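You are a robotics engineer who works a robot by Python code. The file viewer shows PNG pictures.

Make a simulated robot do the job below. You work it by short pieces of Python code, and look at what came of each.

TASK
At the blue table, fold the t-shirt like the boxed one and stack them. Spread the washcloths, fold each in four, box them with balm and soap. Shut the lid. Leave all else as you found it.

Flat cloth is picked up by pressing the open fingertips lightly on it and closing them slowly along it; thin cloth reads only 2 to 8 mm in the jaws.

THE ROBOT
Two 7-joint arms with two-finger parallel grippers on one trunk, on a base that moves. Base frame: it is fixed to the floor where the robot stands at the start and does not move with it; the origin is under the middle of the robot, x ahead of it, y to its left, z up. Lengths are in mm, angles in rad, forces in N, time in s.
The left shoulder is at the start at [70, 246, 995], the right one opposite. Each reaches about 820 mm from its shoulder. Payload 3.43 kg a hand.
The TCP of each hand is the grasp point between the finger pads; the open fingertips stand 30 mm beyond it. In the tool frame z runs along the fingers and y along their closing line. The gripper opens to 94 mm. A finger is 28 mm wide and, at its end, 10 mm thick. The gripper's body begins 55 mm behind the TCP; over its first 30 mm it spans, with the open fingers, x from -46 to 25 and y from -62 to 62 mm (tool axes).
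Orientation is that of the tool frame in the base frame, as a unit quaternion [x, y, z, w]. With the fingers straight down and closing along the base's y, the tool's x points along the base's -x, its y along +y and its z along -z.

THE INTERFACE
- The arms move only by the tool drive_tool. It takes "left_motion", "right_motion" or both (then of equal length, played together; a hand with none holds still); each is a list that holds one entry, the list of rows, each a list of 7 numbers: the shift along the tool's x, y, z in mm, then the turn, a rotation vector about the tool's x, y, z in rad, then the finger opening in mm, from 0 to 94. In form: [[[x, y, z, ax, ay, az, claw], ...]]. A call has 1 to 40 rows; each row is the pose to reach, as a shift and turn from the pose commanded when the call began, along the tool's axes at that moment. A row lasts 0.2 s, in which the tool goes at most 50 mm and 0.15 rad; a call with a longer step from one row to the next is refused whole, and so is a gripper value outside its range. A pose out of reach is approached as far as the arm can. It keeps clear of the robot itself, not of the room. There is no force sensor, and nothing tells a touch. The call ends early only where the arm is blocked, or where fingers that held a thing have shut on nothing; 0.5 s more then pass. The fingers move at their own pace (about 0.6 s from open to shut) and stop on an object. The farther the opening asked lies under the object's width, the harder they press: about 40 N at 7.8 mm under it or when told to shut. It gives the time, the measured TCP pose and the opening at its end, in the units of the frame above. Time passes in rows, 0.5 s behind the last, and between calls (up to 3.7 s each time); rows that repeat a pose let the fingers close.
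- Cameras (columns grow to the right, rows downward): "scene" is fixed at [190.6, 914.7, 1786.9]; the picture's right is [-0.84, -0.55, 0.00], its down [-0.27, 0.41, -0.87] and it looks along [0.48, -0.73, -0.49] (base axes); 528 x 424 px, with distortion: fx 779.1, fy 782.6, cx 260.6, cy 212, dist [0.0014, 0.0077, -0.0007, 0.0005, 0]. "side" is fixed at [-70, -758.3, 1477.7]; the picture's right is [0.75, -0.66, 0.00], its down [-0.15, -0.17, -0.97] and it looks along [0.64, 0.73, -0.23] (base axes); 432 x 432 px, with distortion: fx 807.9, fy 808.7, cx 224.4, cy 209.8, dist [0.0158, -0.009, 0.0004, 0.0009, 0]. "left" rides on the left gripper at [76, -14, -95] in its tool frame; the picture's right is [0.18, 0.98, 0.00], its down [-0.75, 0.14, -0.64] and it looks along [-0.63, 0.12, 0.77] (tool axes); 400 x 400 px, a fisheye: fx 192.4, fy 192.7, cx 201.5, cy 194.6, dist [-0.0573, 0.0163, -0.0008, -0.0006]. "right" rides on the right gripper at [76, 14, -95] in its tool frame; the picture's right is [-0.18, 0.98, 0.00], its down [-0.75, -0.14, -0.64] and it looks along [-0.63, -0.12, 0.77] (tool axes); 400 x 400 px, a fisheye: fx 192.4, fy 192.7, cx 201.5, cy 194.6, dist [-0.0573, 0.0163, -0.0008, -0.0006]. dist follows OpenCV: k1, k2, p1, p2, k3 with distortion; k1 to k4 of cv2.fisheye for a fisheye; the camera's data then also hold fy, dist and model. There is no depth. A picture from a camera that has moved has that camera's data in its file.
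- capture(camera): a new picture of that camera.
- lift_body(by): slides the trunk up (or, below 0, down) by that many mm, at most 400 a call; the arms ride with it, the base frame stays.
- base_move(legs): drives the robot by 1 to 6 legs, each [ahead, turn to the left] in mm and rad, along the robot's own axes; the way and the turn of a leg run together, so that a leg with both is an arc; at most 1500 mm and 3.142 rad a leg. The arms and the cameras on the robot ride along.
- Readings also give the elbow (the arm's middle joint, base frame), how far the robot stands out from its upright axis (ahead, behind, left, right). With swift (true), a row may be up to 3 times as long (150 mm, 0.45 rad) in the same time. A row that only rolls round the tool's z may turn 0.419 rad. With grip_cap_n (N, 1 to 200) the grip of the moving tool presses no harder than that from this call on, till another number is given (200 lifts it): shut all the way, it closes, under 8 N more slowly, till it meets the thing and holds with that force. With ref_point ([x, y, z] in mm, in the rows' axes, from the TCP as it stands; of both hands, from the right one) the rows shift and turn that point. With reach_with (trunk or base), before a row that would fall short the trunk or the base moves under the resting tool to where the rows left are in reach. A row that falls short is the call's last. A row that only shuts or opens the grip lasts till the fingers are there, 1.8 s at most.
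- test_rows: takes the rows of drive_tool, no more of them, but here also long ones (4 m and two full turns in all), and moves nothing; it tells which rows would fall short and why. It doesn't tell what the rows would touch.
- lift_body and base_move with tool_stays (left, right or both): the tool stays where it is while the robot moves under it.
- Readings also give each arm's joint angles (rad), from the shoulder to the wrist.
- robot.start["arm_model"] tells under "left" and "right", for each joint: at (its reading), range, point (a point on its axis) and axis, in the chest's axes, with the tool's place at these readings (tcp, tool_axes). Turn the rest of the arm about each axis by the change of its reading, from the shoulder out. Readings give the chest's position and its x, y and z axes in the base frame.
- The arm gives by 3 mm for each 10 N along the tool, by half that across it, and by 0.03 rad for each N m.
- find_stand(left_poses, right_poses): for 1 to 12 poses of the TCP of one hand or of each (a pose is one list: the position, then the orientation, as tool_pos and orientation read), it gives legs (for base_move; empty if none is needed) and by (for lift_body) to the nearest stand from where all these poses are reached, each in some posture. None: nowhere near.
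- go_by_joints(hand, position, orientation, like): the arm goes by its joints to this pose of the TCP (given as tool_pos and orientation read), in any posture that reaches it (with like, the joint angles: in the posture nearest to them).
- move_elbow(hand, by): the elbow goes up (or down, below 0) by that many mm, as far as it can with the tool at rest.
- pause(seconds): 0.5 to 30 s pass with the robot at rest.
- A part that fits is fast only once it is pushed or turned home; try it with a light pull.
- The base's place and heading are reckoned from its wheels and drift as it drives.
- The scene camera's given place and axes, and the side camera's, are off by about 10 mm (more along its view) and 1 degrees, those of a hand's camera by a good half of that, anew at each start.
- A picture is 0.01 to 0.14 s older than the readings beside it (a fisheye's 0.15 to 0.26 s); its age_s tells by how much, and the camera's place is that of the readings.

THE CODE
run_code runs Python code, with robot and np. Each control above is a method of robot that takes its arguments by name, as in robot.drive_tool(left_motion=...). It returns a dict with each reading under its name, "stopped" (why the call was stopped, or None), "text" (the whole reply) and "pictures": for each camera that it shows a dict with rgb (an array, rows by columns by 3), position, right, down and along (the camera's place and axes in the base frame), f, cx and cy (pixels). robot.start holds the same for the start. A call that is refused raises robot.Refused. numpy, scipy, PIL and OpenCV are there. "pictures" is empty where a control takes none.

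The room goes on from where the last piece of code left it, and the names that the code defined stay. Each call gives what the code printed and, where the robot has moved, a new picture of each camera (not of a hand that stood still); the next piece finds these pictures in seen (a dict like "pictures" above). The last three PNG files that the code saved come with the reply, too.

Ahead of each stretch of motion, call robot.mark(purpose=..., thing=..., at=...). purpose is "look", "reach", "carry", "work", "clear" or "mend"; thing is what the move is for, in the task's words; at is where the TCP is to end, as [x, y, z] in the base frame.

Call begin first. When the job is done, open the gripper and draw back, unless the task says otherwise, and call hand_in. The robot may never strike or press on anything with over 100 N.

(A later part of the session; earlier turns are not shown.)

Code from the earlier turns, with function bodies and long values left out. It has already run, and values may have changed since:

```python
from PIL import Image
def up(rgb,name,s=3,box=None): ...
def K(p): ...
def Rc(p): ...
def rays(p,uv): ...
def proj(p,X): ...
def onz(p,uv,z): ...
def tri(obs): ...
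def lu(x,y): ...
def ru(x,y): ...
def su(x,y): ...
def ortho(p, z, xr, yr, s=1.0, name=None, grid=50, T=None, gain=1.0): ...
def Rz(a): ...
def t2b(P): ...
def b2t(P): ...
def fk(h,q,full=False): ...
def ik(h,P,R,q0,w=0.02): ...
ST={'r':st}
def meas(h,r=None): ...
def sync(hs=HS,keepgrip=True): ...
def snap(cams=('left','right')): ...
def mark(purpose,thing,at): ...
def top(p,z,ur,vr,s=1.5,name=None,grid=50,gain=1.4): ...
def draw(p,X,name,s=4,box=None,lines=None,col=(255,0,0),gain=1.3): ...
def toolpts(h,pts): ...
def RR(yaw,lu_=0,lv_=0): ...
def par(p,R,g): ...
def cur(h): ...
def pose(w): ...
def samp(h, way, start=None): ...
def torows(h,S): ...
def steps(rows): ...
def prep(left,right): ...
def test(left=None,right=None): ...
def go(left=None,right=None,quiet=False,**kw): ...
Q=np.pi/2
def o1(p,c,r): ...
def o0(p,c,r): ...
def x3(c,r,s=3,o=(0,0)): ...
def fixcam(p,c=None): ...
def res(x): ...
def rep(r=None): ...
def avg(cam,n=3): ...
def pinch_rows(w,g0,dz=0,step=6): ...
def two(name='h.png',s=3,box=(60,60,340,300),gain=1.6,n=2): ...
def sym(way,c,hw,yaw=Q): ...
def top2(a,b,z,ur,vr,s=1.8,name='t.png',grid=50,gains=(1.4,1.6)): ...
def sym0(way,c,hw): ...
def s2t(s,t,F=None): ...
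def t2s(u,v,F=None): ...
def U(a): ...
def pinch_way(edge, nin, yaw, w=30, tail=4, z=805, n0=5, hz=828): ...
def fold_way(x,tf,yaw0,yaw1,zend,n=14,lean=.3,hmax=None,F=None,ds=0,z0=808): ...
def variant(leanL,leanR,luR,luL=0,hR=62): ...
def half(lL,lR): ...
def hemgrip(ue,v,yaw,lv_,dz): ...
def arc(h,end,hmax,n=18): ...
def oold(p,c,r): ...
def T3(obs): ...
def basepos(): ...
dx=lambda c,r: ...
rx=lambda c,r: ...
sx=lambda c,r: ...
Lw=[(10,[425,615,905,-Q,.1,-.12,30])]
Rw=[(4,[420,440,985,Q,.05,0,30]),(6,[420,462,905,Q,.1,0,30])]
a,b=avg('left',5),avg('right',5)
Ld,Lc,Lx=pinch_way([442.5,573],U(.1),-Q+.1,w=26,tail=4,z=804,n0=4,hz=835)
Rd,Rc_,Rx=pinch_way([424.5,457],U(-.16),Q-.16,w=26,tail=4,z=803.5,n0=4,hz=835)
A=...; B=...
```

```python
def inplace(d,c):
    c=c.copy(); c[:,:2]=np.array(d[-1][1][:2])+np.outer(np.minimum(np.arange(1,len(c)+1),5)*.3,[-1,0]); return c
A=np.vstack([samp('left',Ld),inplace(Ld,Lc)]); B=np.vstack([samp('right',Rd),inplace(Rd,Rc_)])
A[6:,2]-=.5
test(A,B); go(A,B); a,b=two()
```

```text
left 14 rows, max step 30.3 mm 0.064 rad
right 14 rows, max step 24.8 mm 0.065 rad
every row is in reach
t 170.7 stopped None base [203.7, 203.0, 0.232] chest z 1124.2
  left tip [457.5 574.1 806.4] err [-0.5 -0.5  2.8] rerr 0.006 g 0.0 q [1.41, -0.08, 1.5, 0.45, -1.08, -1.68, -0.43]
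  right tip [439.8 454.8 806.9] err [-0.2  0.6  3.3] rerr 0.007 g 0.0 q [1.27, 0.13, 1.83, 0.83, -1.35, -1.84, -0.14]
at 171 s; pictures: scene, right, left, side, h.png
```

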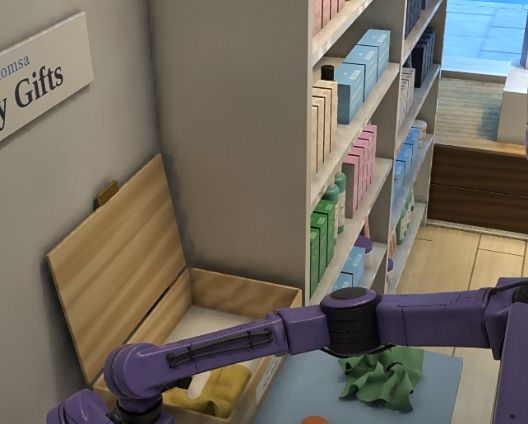

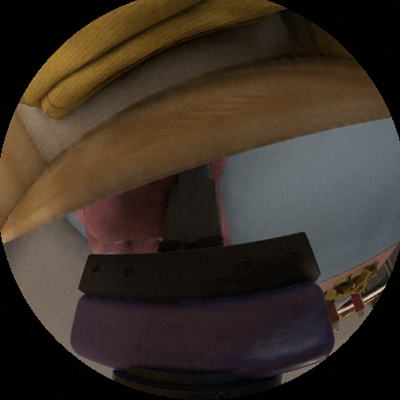

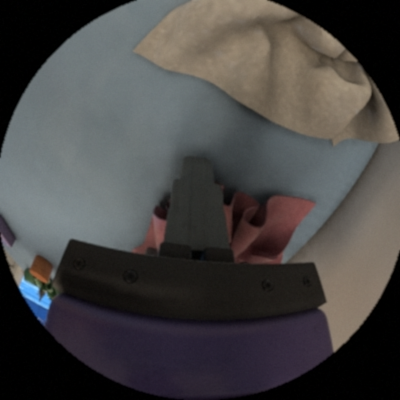

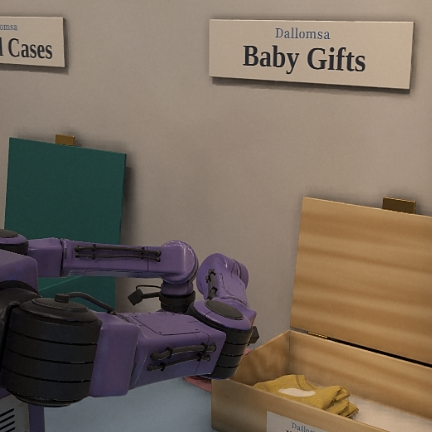

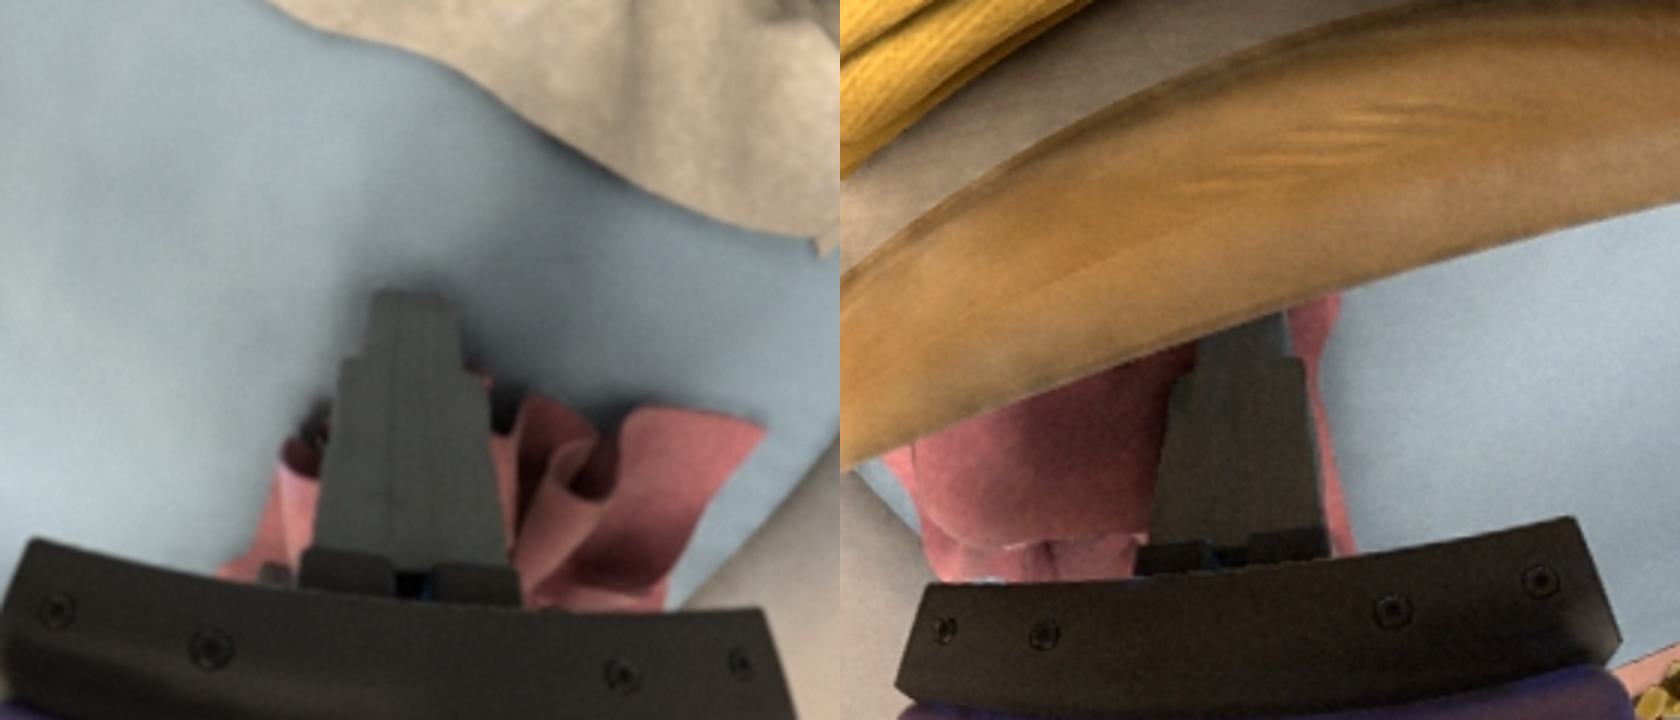

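```python
def edge_pinch(edge,nin,yaw,w=44,tail=4,zc=806.6,press=2.2,tilt=False,keep='center',nclose=10,zt=804.):
    edge=np.array(edge,float); nin=np.array(nin,float); nin/=np.linalg.norm(nin); rows=[]
    if tilt: tail=-1.5
    for k in range(0,nclose+3):
        f=min(k/nclose,1); g=w*(1-f); gg=max(g,5)
        sh={'center':0,'inner':1,'outer':-1}[keep]*(w-gg)/2
        c=edge+nin*(tail+w/2+sh)
        a=min(np.arctan((zc-zt)/(gg+8)),.16) if tilt else 0
        z=zc-np.tan(a)*(gg/2)-press+.02*k
        rows.append([*c,z,yaw,*(a*nin),g])
    return np.array(rows)
Lc=edge_pinch([442.5,572],U(.1),-Q+.1,w=42,tilt=True); Rc_=edge_pinch([424.5,458],U(-.16),Q-.16,w=44)
def downto(h,w,pre):
    up_=w.copy(); up_[2]+=14
    return samp(h,pre+[(3,up_),(3,w)])
lc,rc=cur('left'),cur('right'); lc[2]=815; rc[2]=815; lc[6]=rc[6]=12
A=np.vstack([downto('left',Lc[0],[(2,lc)]),Lc[1:]]); B=np.vstack([downto('right',Rc_[0],[(2,rc)]),Rc_[1:]])
mark('mend','pink washcloth',[450,454,830])
test(A,B); go(A,B); a,b=two()
```

```text
left 20 rows, max step 6.7 mm 0.032 rad
right 20 rows, max step 6.7 mm 0.000 rad
every row is in reach
t 175.2 stopped None base [203.7, 203.0, 0.232] chest z 1124.5
  left tip [461.6 574.1 807.1] err [-0.4  0.2  2.9] rerr 0.007 g 1.6 q [1.43, 0.1, 1.46, 0.83, -1.27, -1.52, -0.27]
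  right tip [449.8 454.6 807.9] err [-0.5  0.8  3.3] rerr 0.007 g 0.0 q [1.28, 0.07, 1.86, 0.72, -1.38, -1.84, -0.21]
at 175 s; pictures: scene, right, left, side, h.png
```

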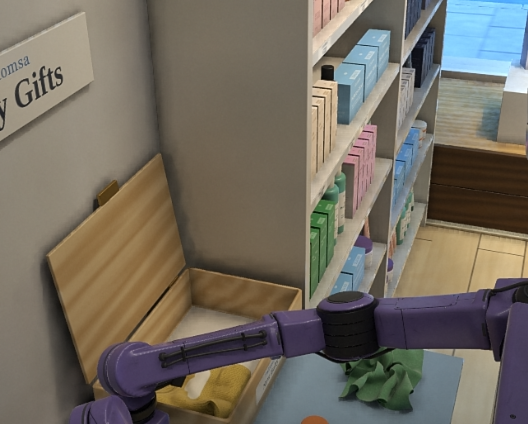

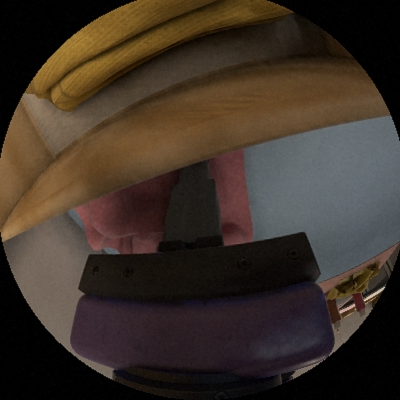

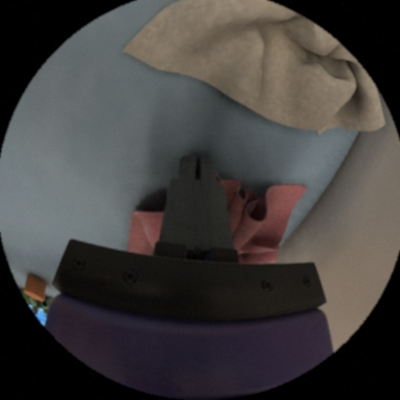

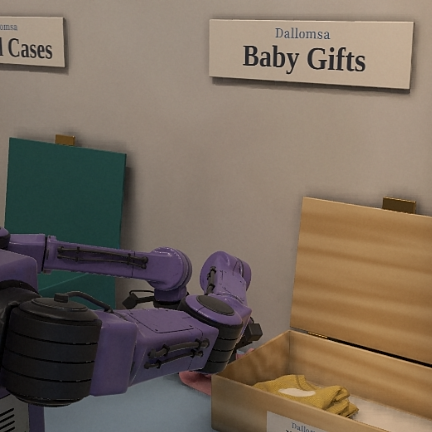

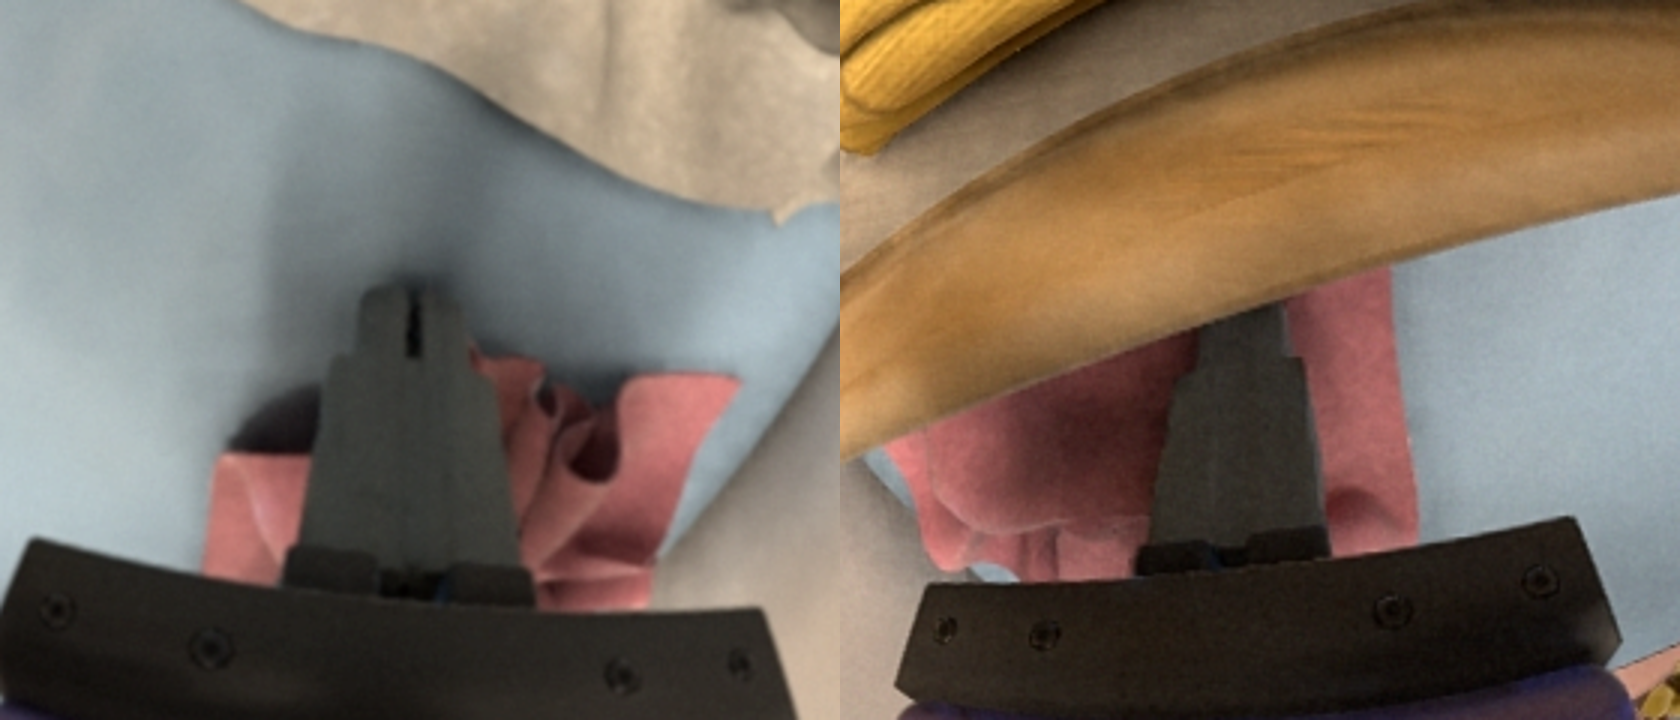

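```python
top2(a,b,806,(380,520),(420,620),4.4,grid=10,gains=(1.8,2.2))
```

```text
at 175 s; pictures: t.png
```

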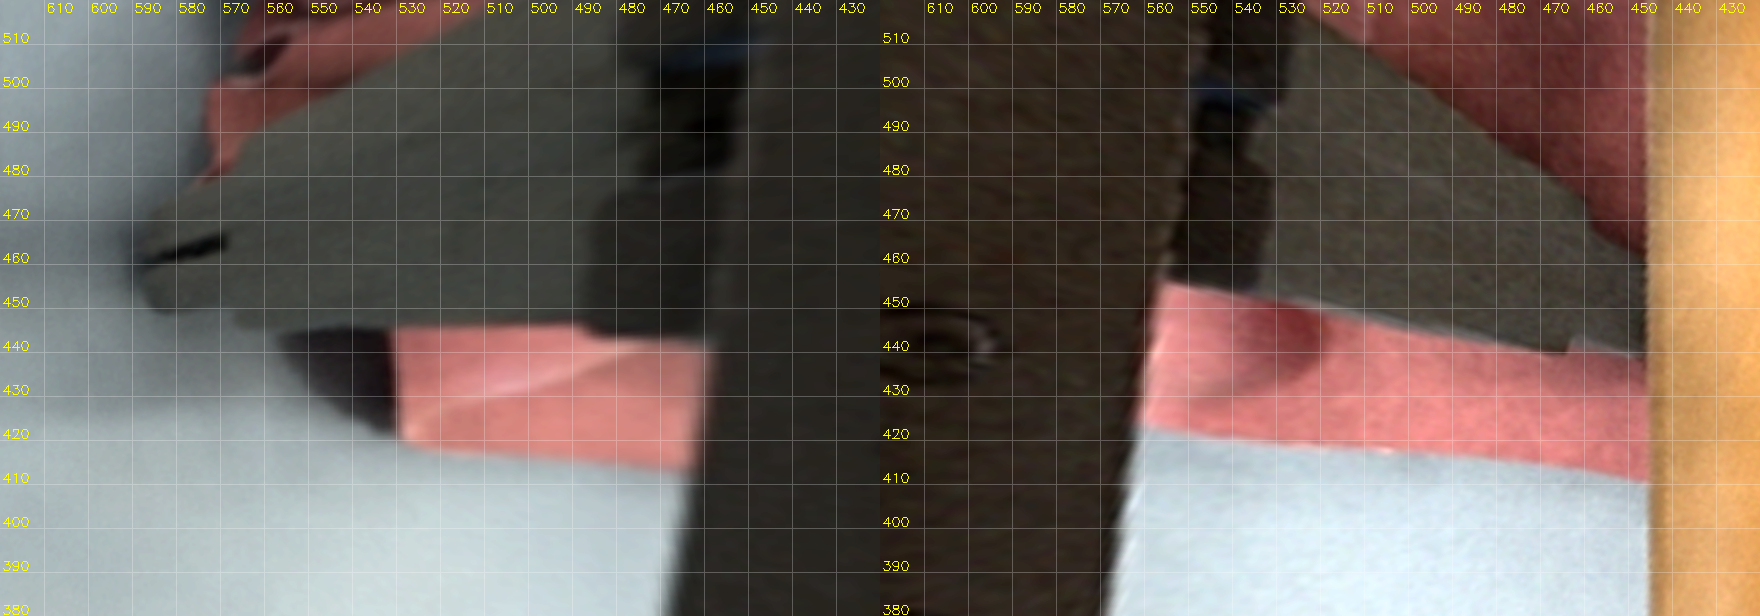

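```python
Rc_=edge_pinch([412,457],U(-.12),Q-.12,w=42,tilt=True)
rc=cur('right'); rc[2]=815; rc[6]=10
B=np.vstack([downto('right',Rc_[0],[(2,rc)]),Rc_[1:]])
mark('mend','pink washcloth',[431,455,830])
go(None,B); a,b=two()
```

```text
t 179.8 stopped None base [203.7, 203.0, 0.232] chest z 1124.9
  left tip [461.8 574.1 807.2] err [-0.2  0.3  3. ] rerr 0.005 g 1.6 q [1.43, 0.1, 1.46, 0.83, -1.27, -1.52, -0.27]
  right tip [430.6 454.4 806.4] err [-0.9 -0.2  2.2] rerr 0.005 g 1.8 q [1.23, 0.27, 1.8, 1.14, -1.52, -1.76, -0.05]
at 180 s; pictures: scene, right, side, h.png
```

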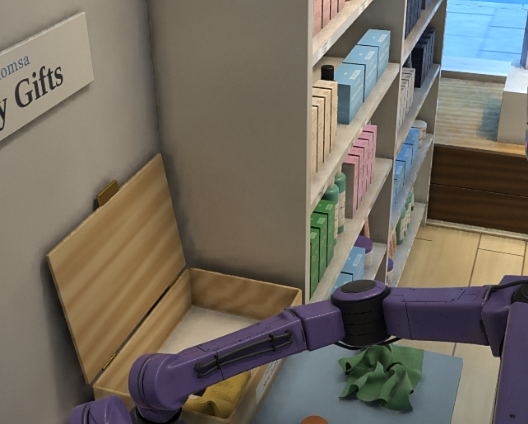

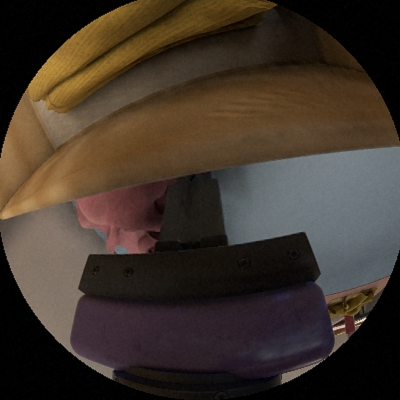

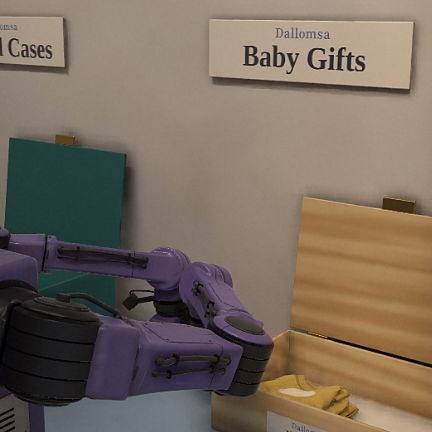

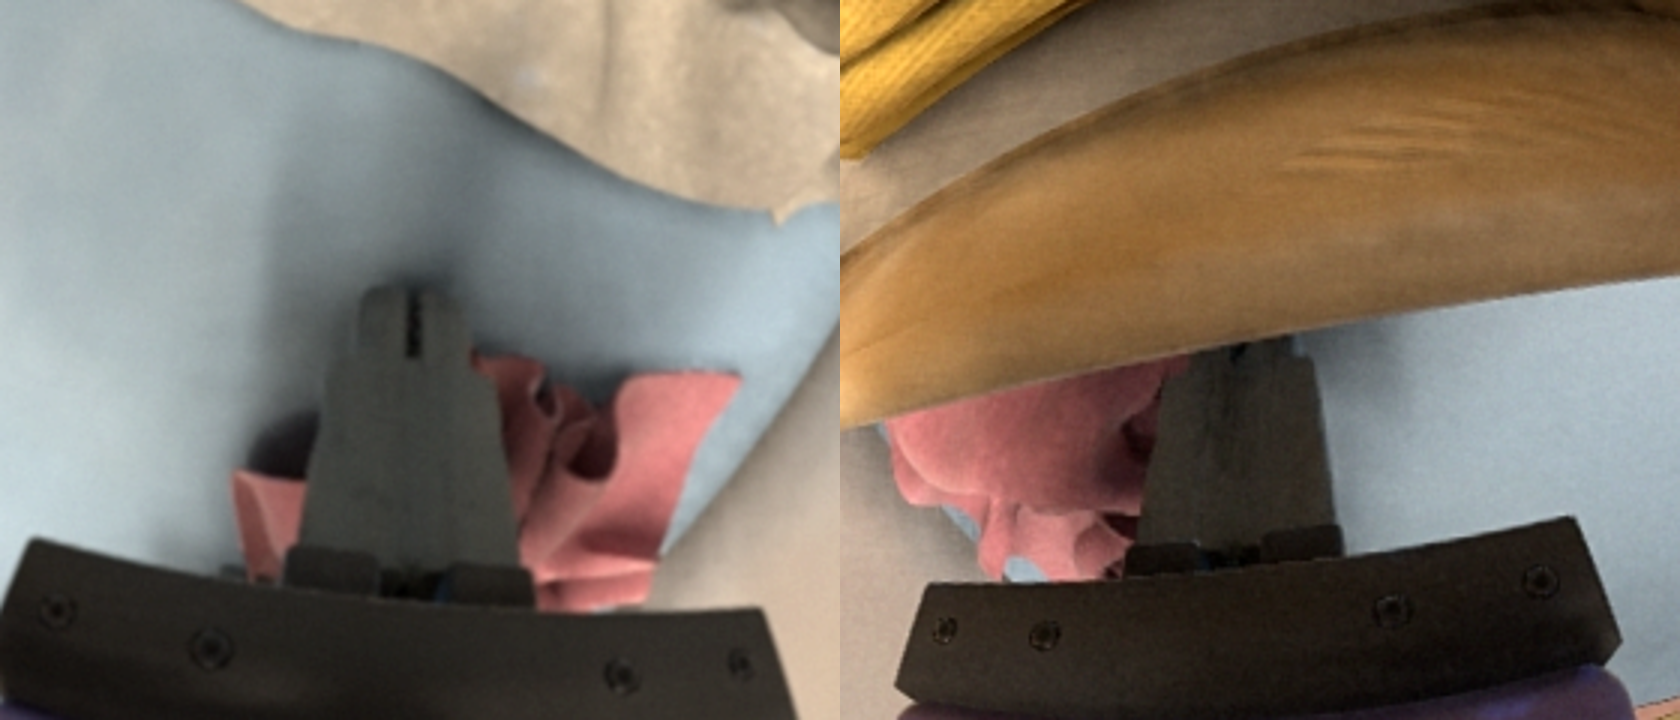

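```python
mark('work','pink washcloth',[370,490,1075])
go([(3,[452,580,850,-Q+.05,.15,0,0]),(9,[370,660,1050,-Q,.1,0,0])],[(3,[428,456,850,Q-.06,.15,0,0]),(9,[370,490,1050,Q,.1,0,0])])
a,b=two(box=(0,0,400,300),s=2.2); d=avg('side',3); s_=avg('scene',2); draw(d,None,'d.png',4,(40,180,300,432),gain=1.5)
```

```text
t 182.7 stopped None base [203.7, 203.0, 0.232] chest z 1122.6
  left tip [ 370.   660.2 1050.1] err [-0.1  0.2  0.1] rerr 0.001 g 1.6 q [1.89, 0.57, 1.53, 1.46, -0.7, -2.05, -0.0]
  right tip [ 370.1  490.1 1049.9] err [ 0.1  0.2 -0.1] rerr 0.004 g 1.8 q [1.68, 0.26, 1.84, 1.3, -0.79, -2.32, 0.32]
at 185 s; pictures: scene, right, left, side, h.png, d.png
```

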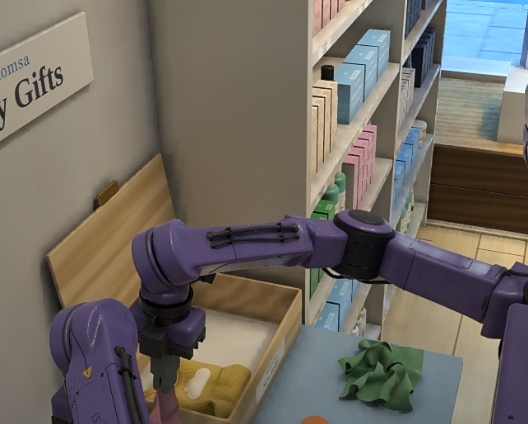

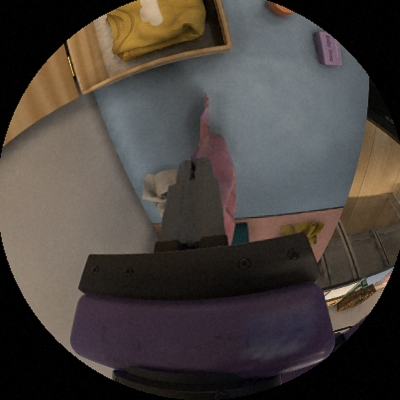

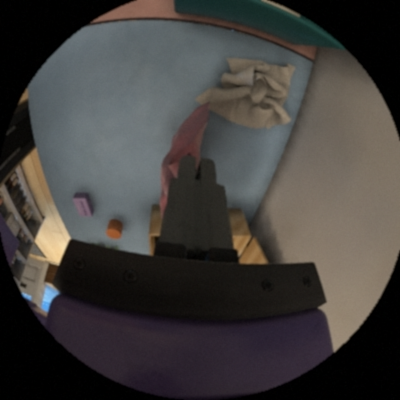

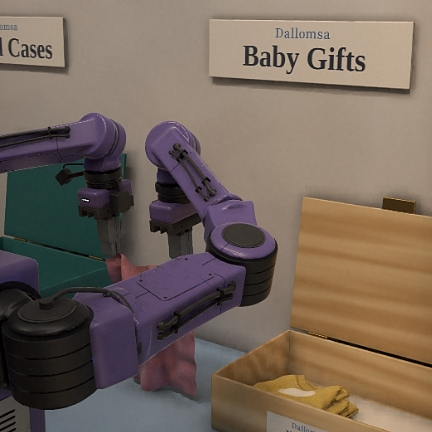

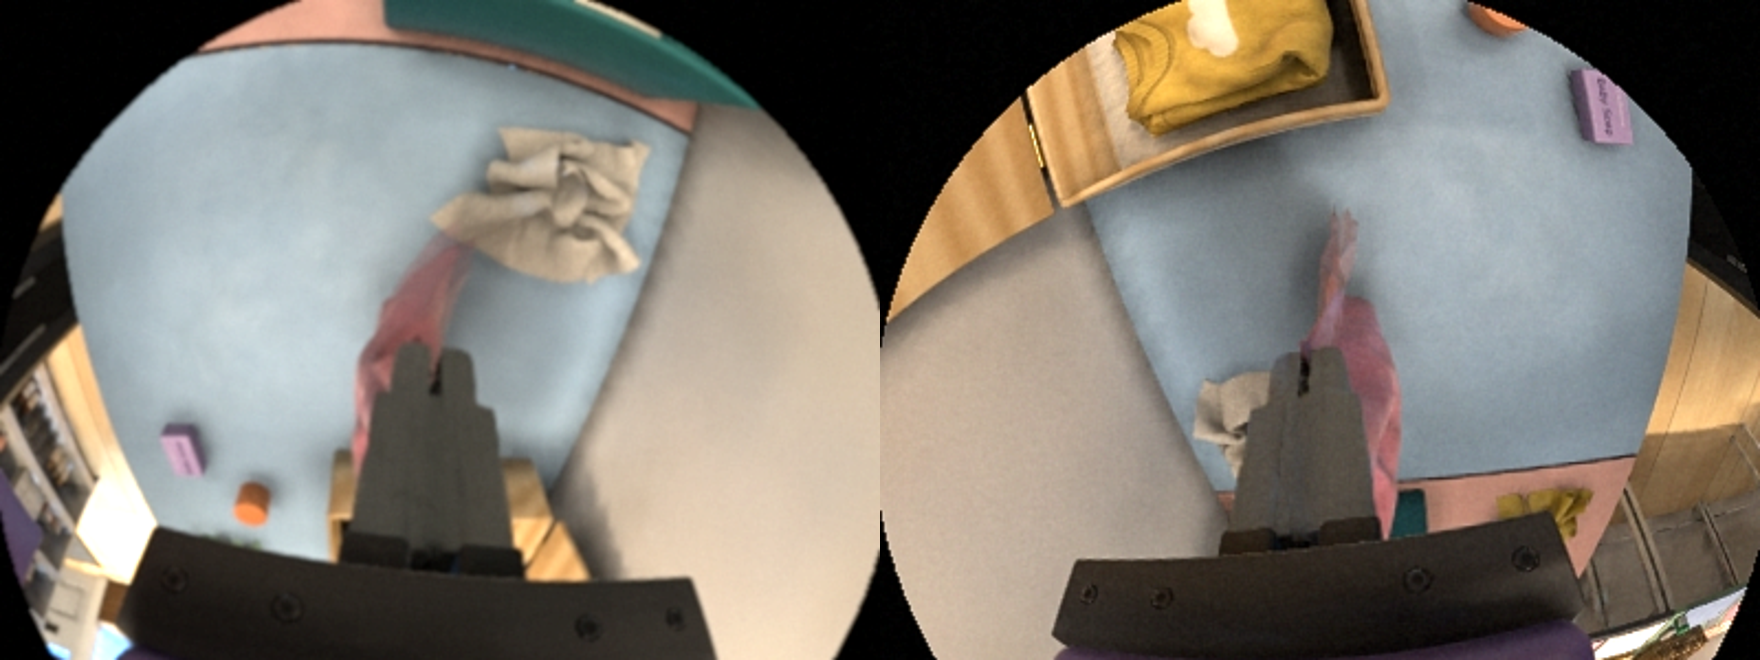

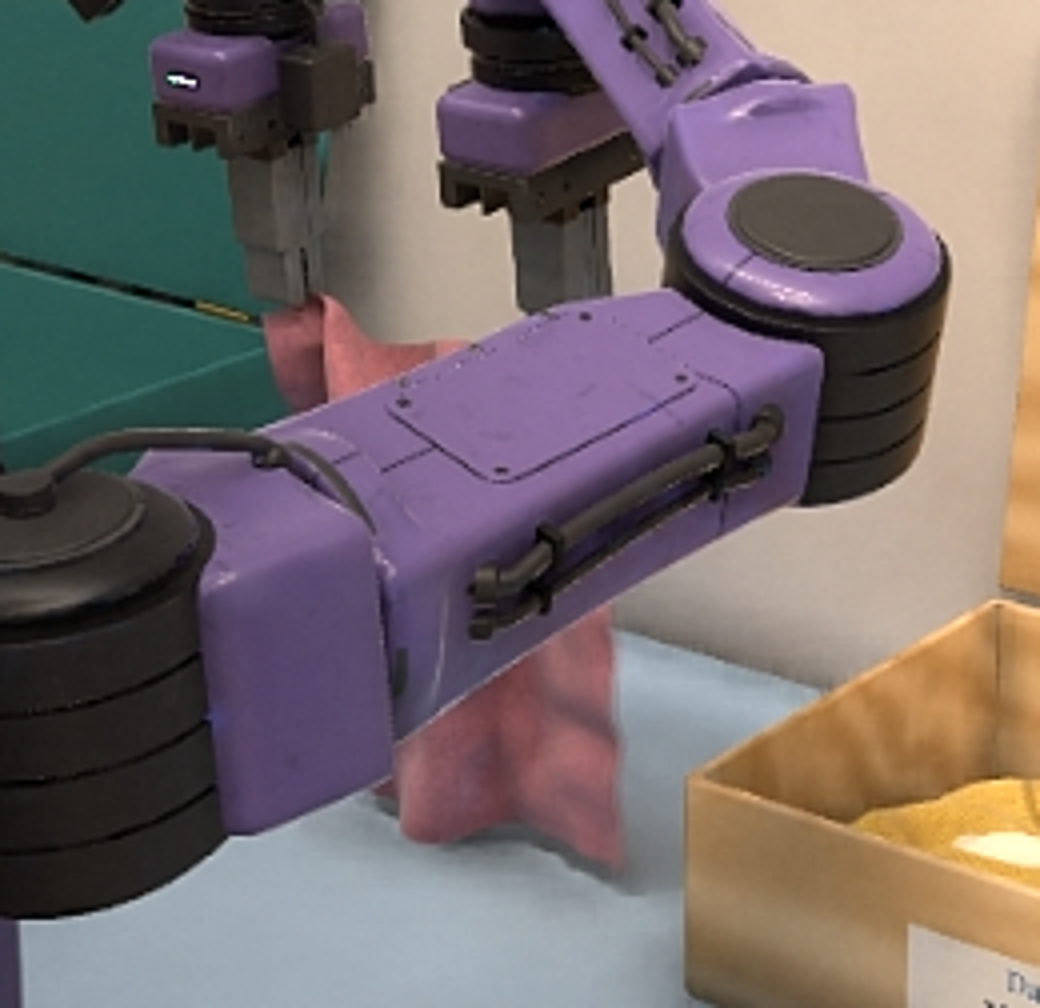

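```python
d=avg('side',1); a=avg('left',1); b=avg('right',1)
draw(d,None,'d.png',6,(90,230,240,420),gain=1.5)
im=np.hstack([np.array(Image.fromarray(np.clip(p['rgb']*1.7,0,255).astype(np.uint8)).crop((130,70,270,250)).resize((840,1080),Image.BICUBIC)) for p in(a,b)]); Image.fromarray(im).save('h.png')
```

```text
at 187 s; pictures: d.png, h.png
```

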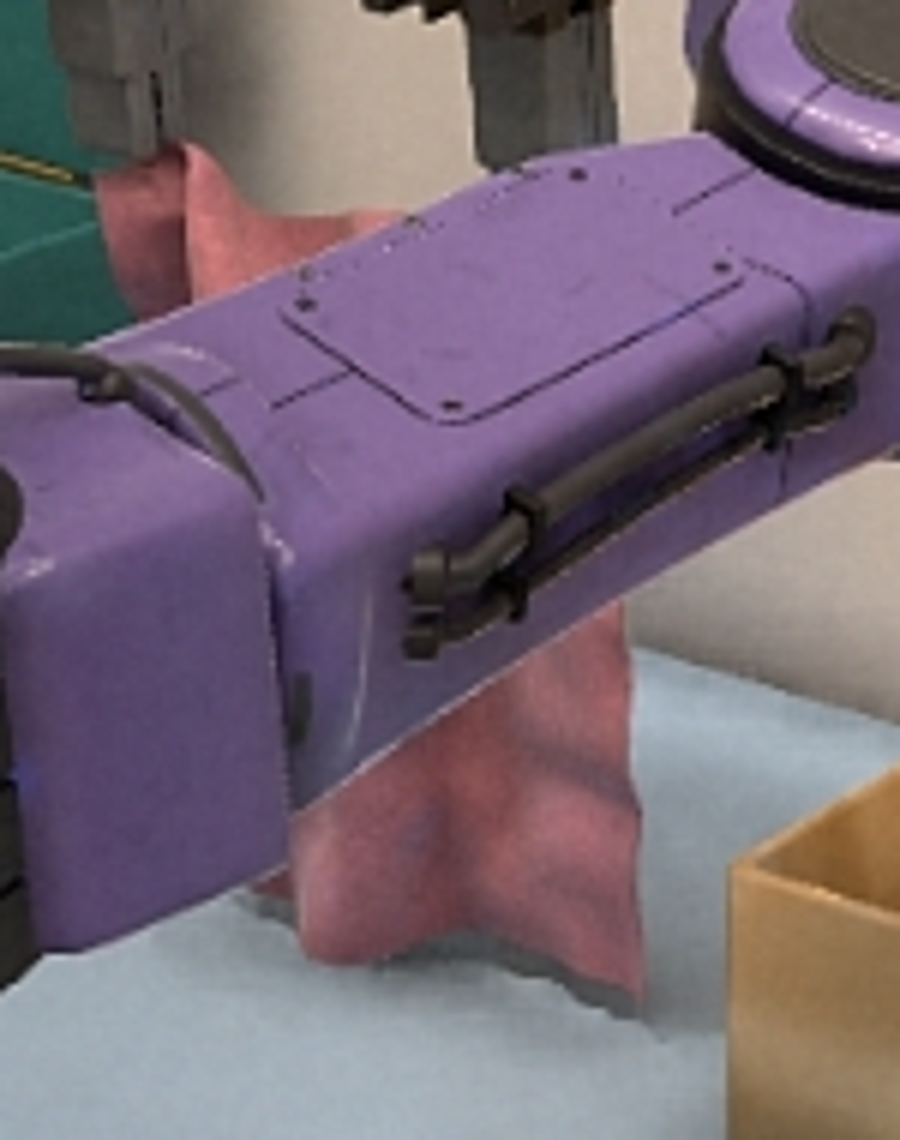

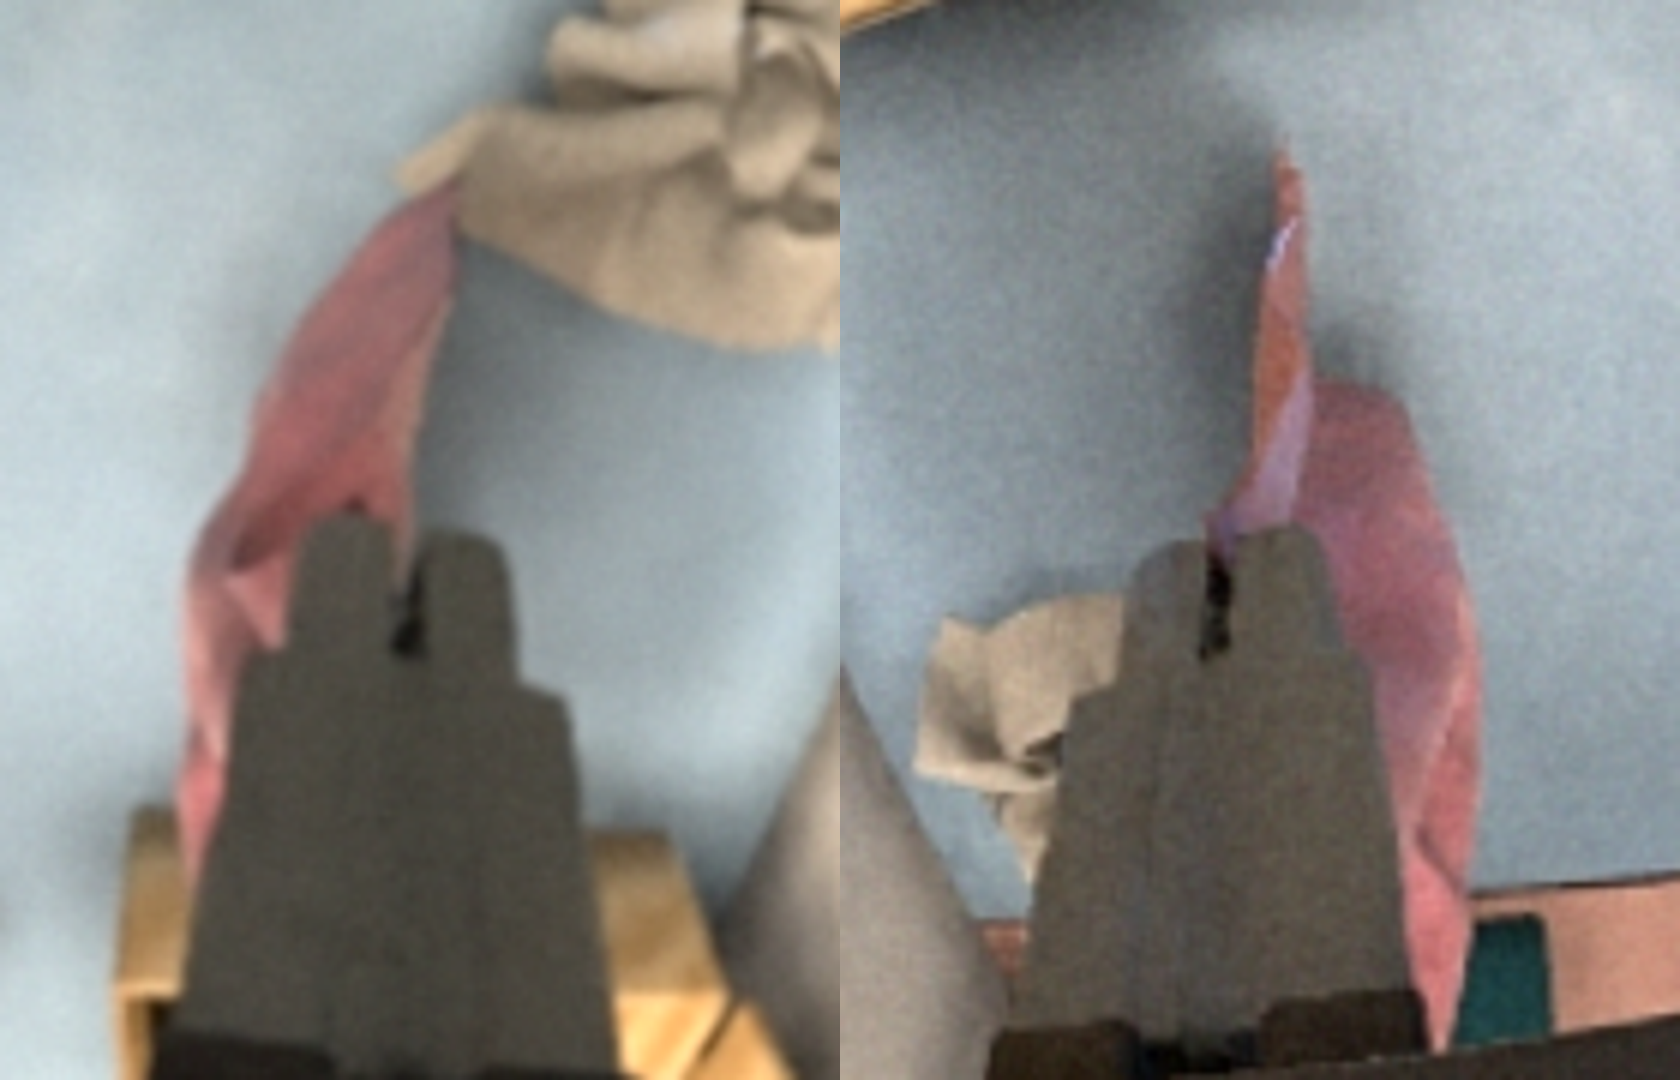

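```python
print(T3([(d,x3(643,1015,6,(90,230))),(b,x3(443,145,6,(130,70)))]))
X=toolpts('left',[[-13,0,25],[13,0,25]]); print((proj(d,X)-[90,230])*6)
```

```text
(array([382.7, 467. , 810.5]), [2.6, 2.6])
[[139.7 151. ]
 [ 78.9 136.9]]
at 187 s; pictures: none, as the robot has not moved
```

```python
r=robot.lift_body(by=70,tool_stays='both'); ST['r']=r; sync()
mark('work','pink washcloth',[110,467,835])
def pair(way,c,yaw=Q): return [(n,[u,c+hw,z,-yaw,l,0,g]) for n,(u,hw,z,l,g) in way],[(n,[u,c-hw,z,yaw,l,0,g]) for n,(u,hw,z,l,g) in way]
Lw,Rw=pair([(5,(358,112,1056,.1,0))],580)
go(Lw,Rw)
d=avg('side',1); draw(d,None,'d.png',5,(60,220,260,420),gain=1.5); two(box=(100,50,300,270),s=4,n=1);
```

```text
t 189.9 stopped None base [203.7, 203.0, 0.232] chest z 1195.3
  left tip [ 356.7  689.3 1057. ] err [-1.2 -2.7  1. ] rerr 0.003 g 1.6 q [1.78, 0.71, 1.52, 1.63, -0.87, -1.92, -0.05]
  right tip [ 357.1  470.2 1056.8] err [-0.7  1.9  0.8] rerr 0.013 g 1.8 q [1.52, 0.39, 1.84, 1.48, -0.94, -2.21, 0.29]
at 191 s; pictures: scene, right, left, side, d.png, h.png
```

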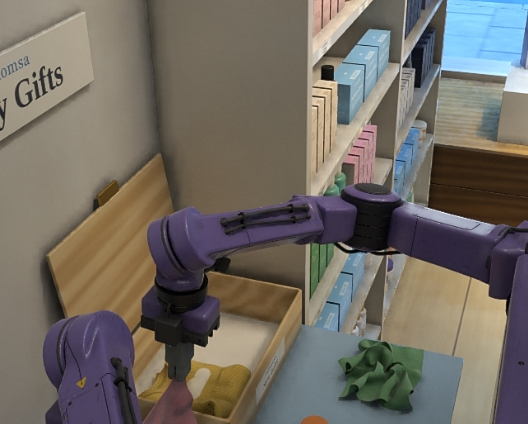

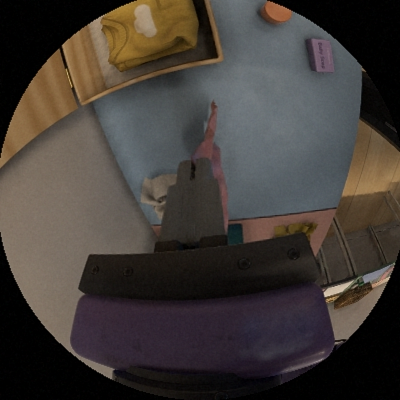

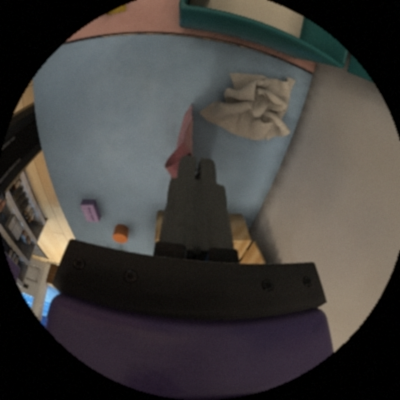

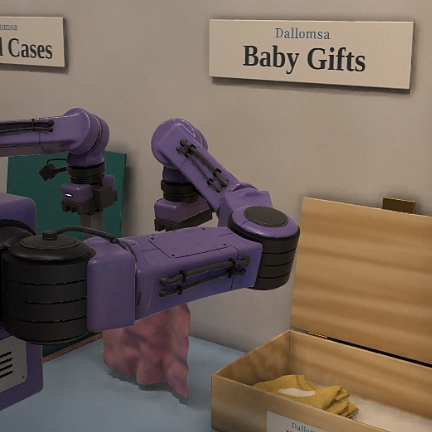

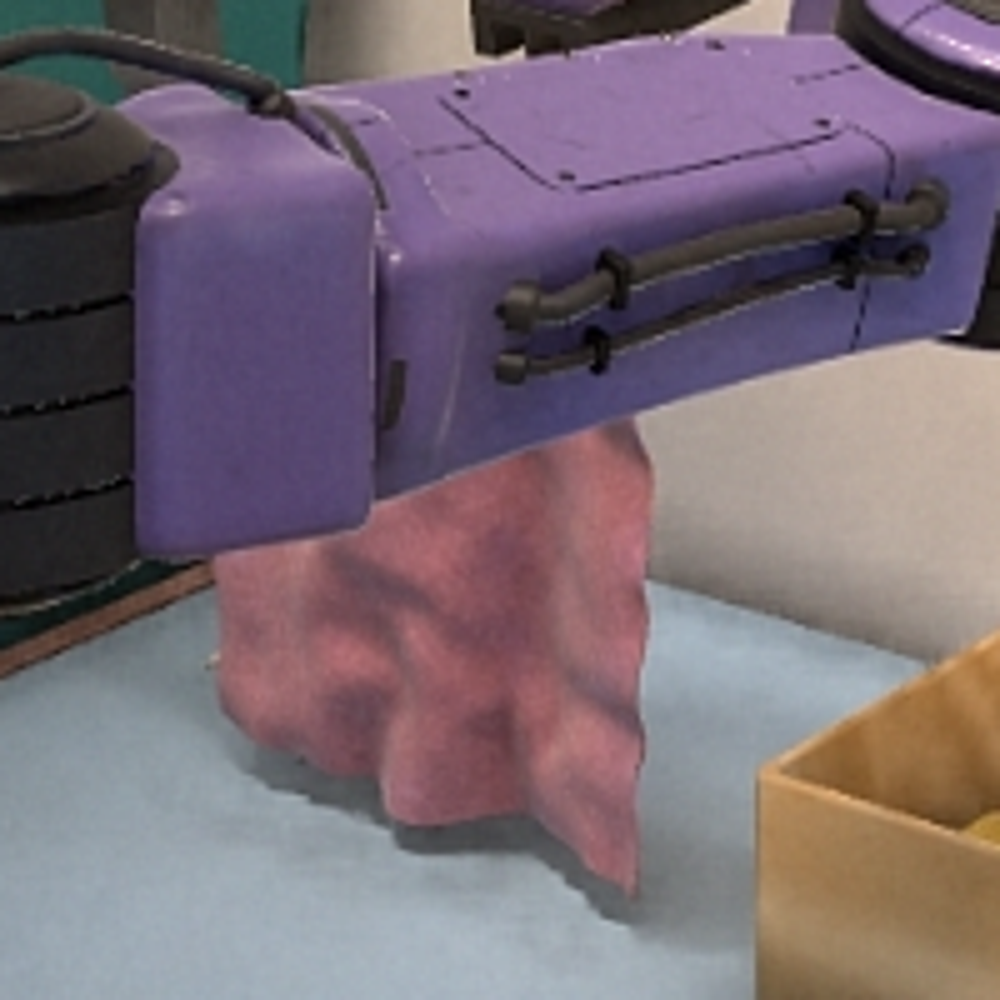

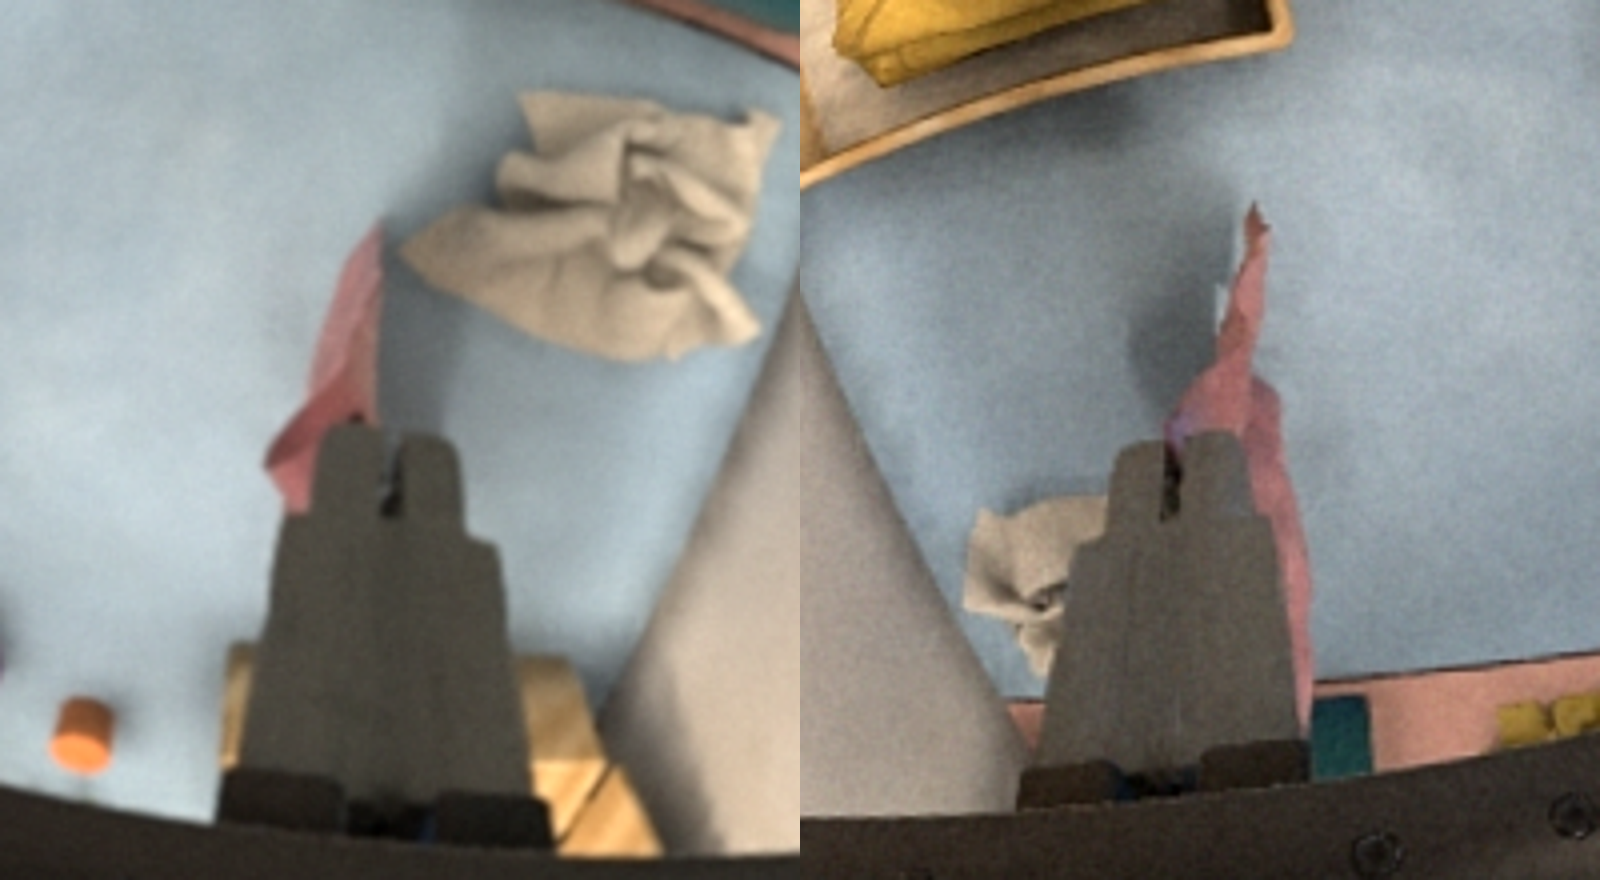

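```python
Lw,Rw=pair([(2,(362,108,1052,.1,0)),(2,(338,108,1030,.12,0)),(4,(245,108,952,.2,0)),(4,(158,108,865,.25,0)),(3,(112,108,818,.25,0)),(2,(100,108,810,.25,0))],580)
test(Lw,Rw); go(Lw,Rw)
a,b=two(box=(0,0,400,300),s=2.2); top2(a,b,806,(50,420),(410,750),2.6,grid=25,gains=(1.6,1.9))
```

```text
left 17 rows, max step 33.9 mm 0.023 rad
right 17 rows, max step 33.9 mm 0.023 rad
every row is in reach
t 195.5 stopped None base [203.7, 203.0, 0.232] chest z 1194.5
  left tip [ 99.3 687.7 811.2] err [-0.6 -0.3  1.2] rerr 0.004 g 1.6 q [1.25, 1.05, 1.12, 2.5, -2.08, -1.55, 0.52]
  right tip [ 98.6 473.1 811.9] err [-1.1  1.   2. ] rerr 0.012 g 1.8 q [0.98, 0.57, 1.4, 2.3, -1.86, -1.95, 0.85]
at 195 s; pictures: scene, right, left, side, h.png, t.png
```

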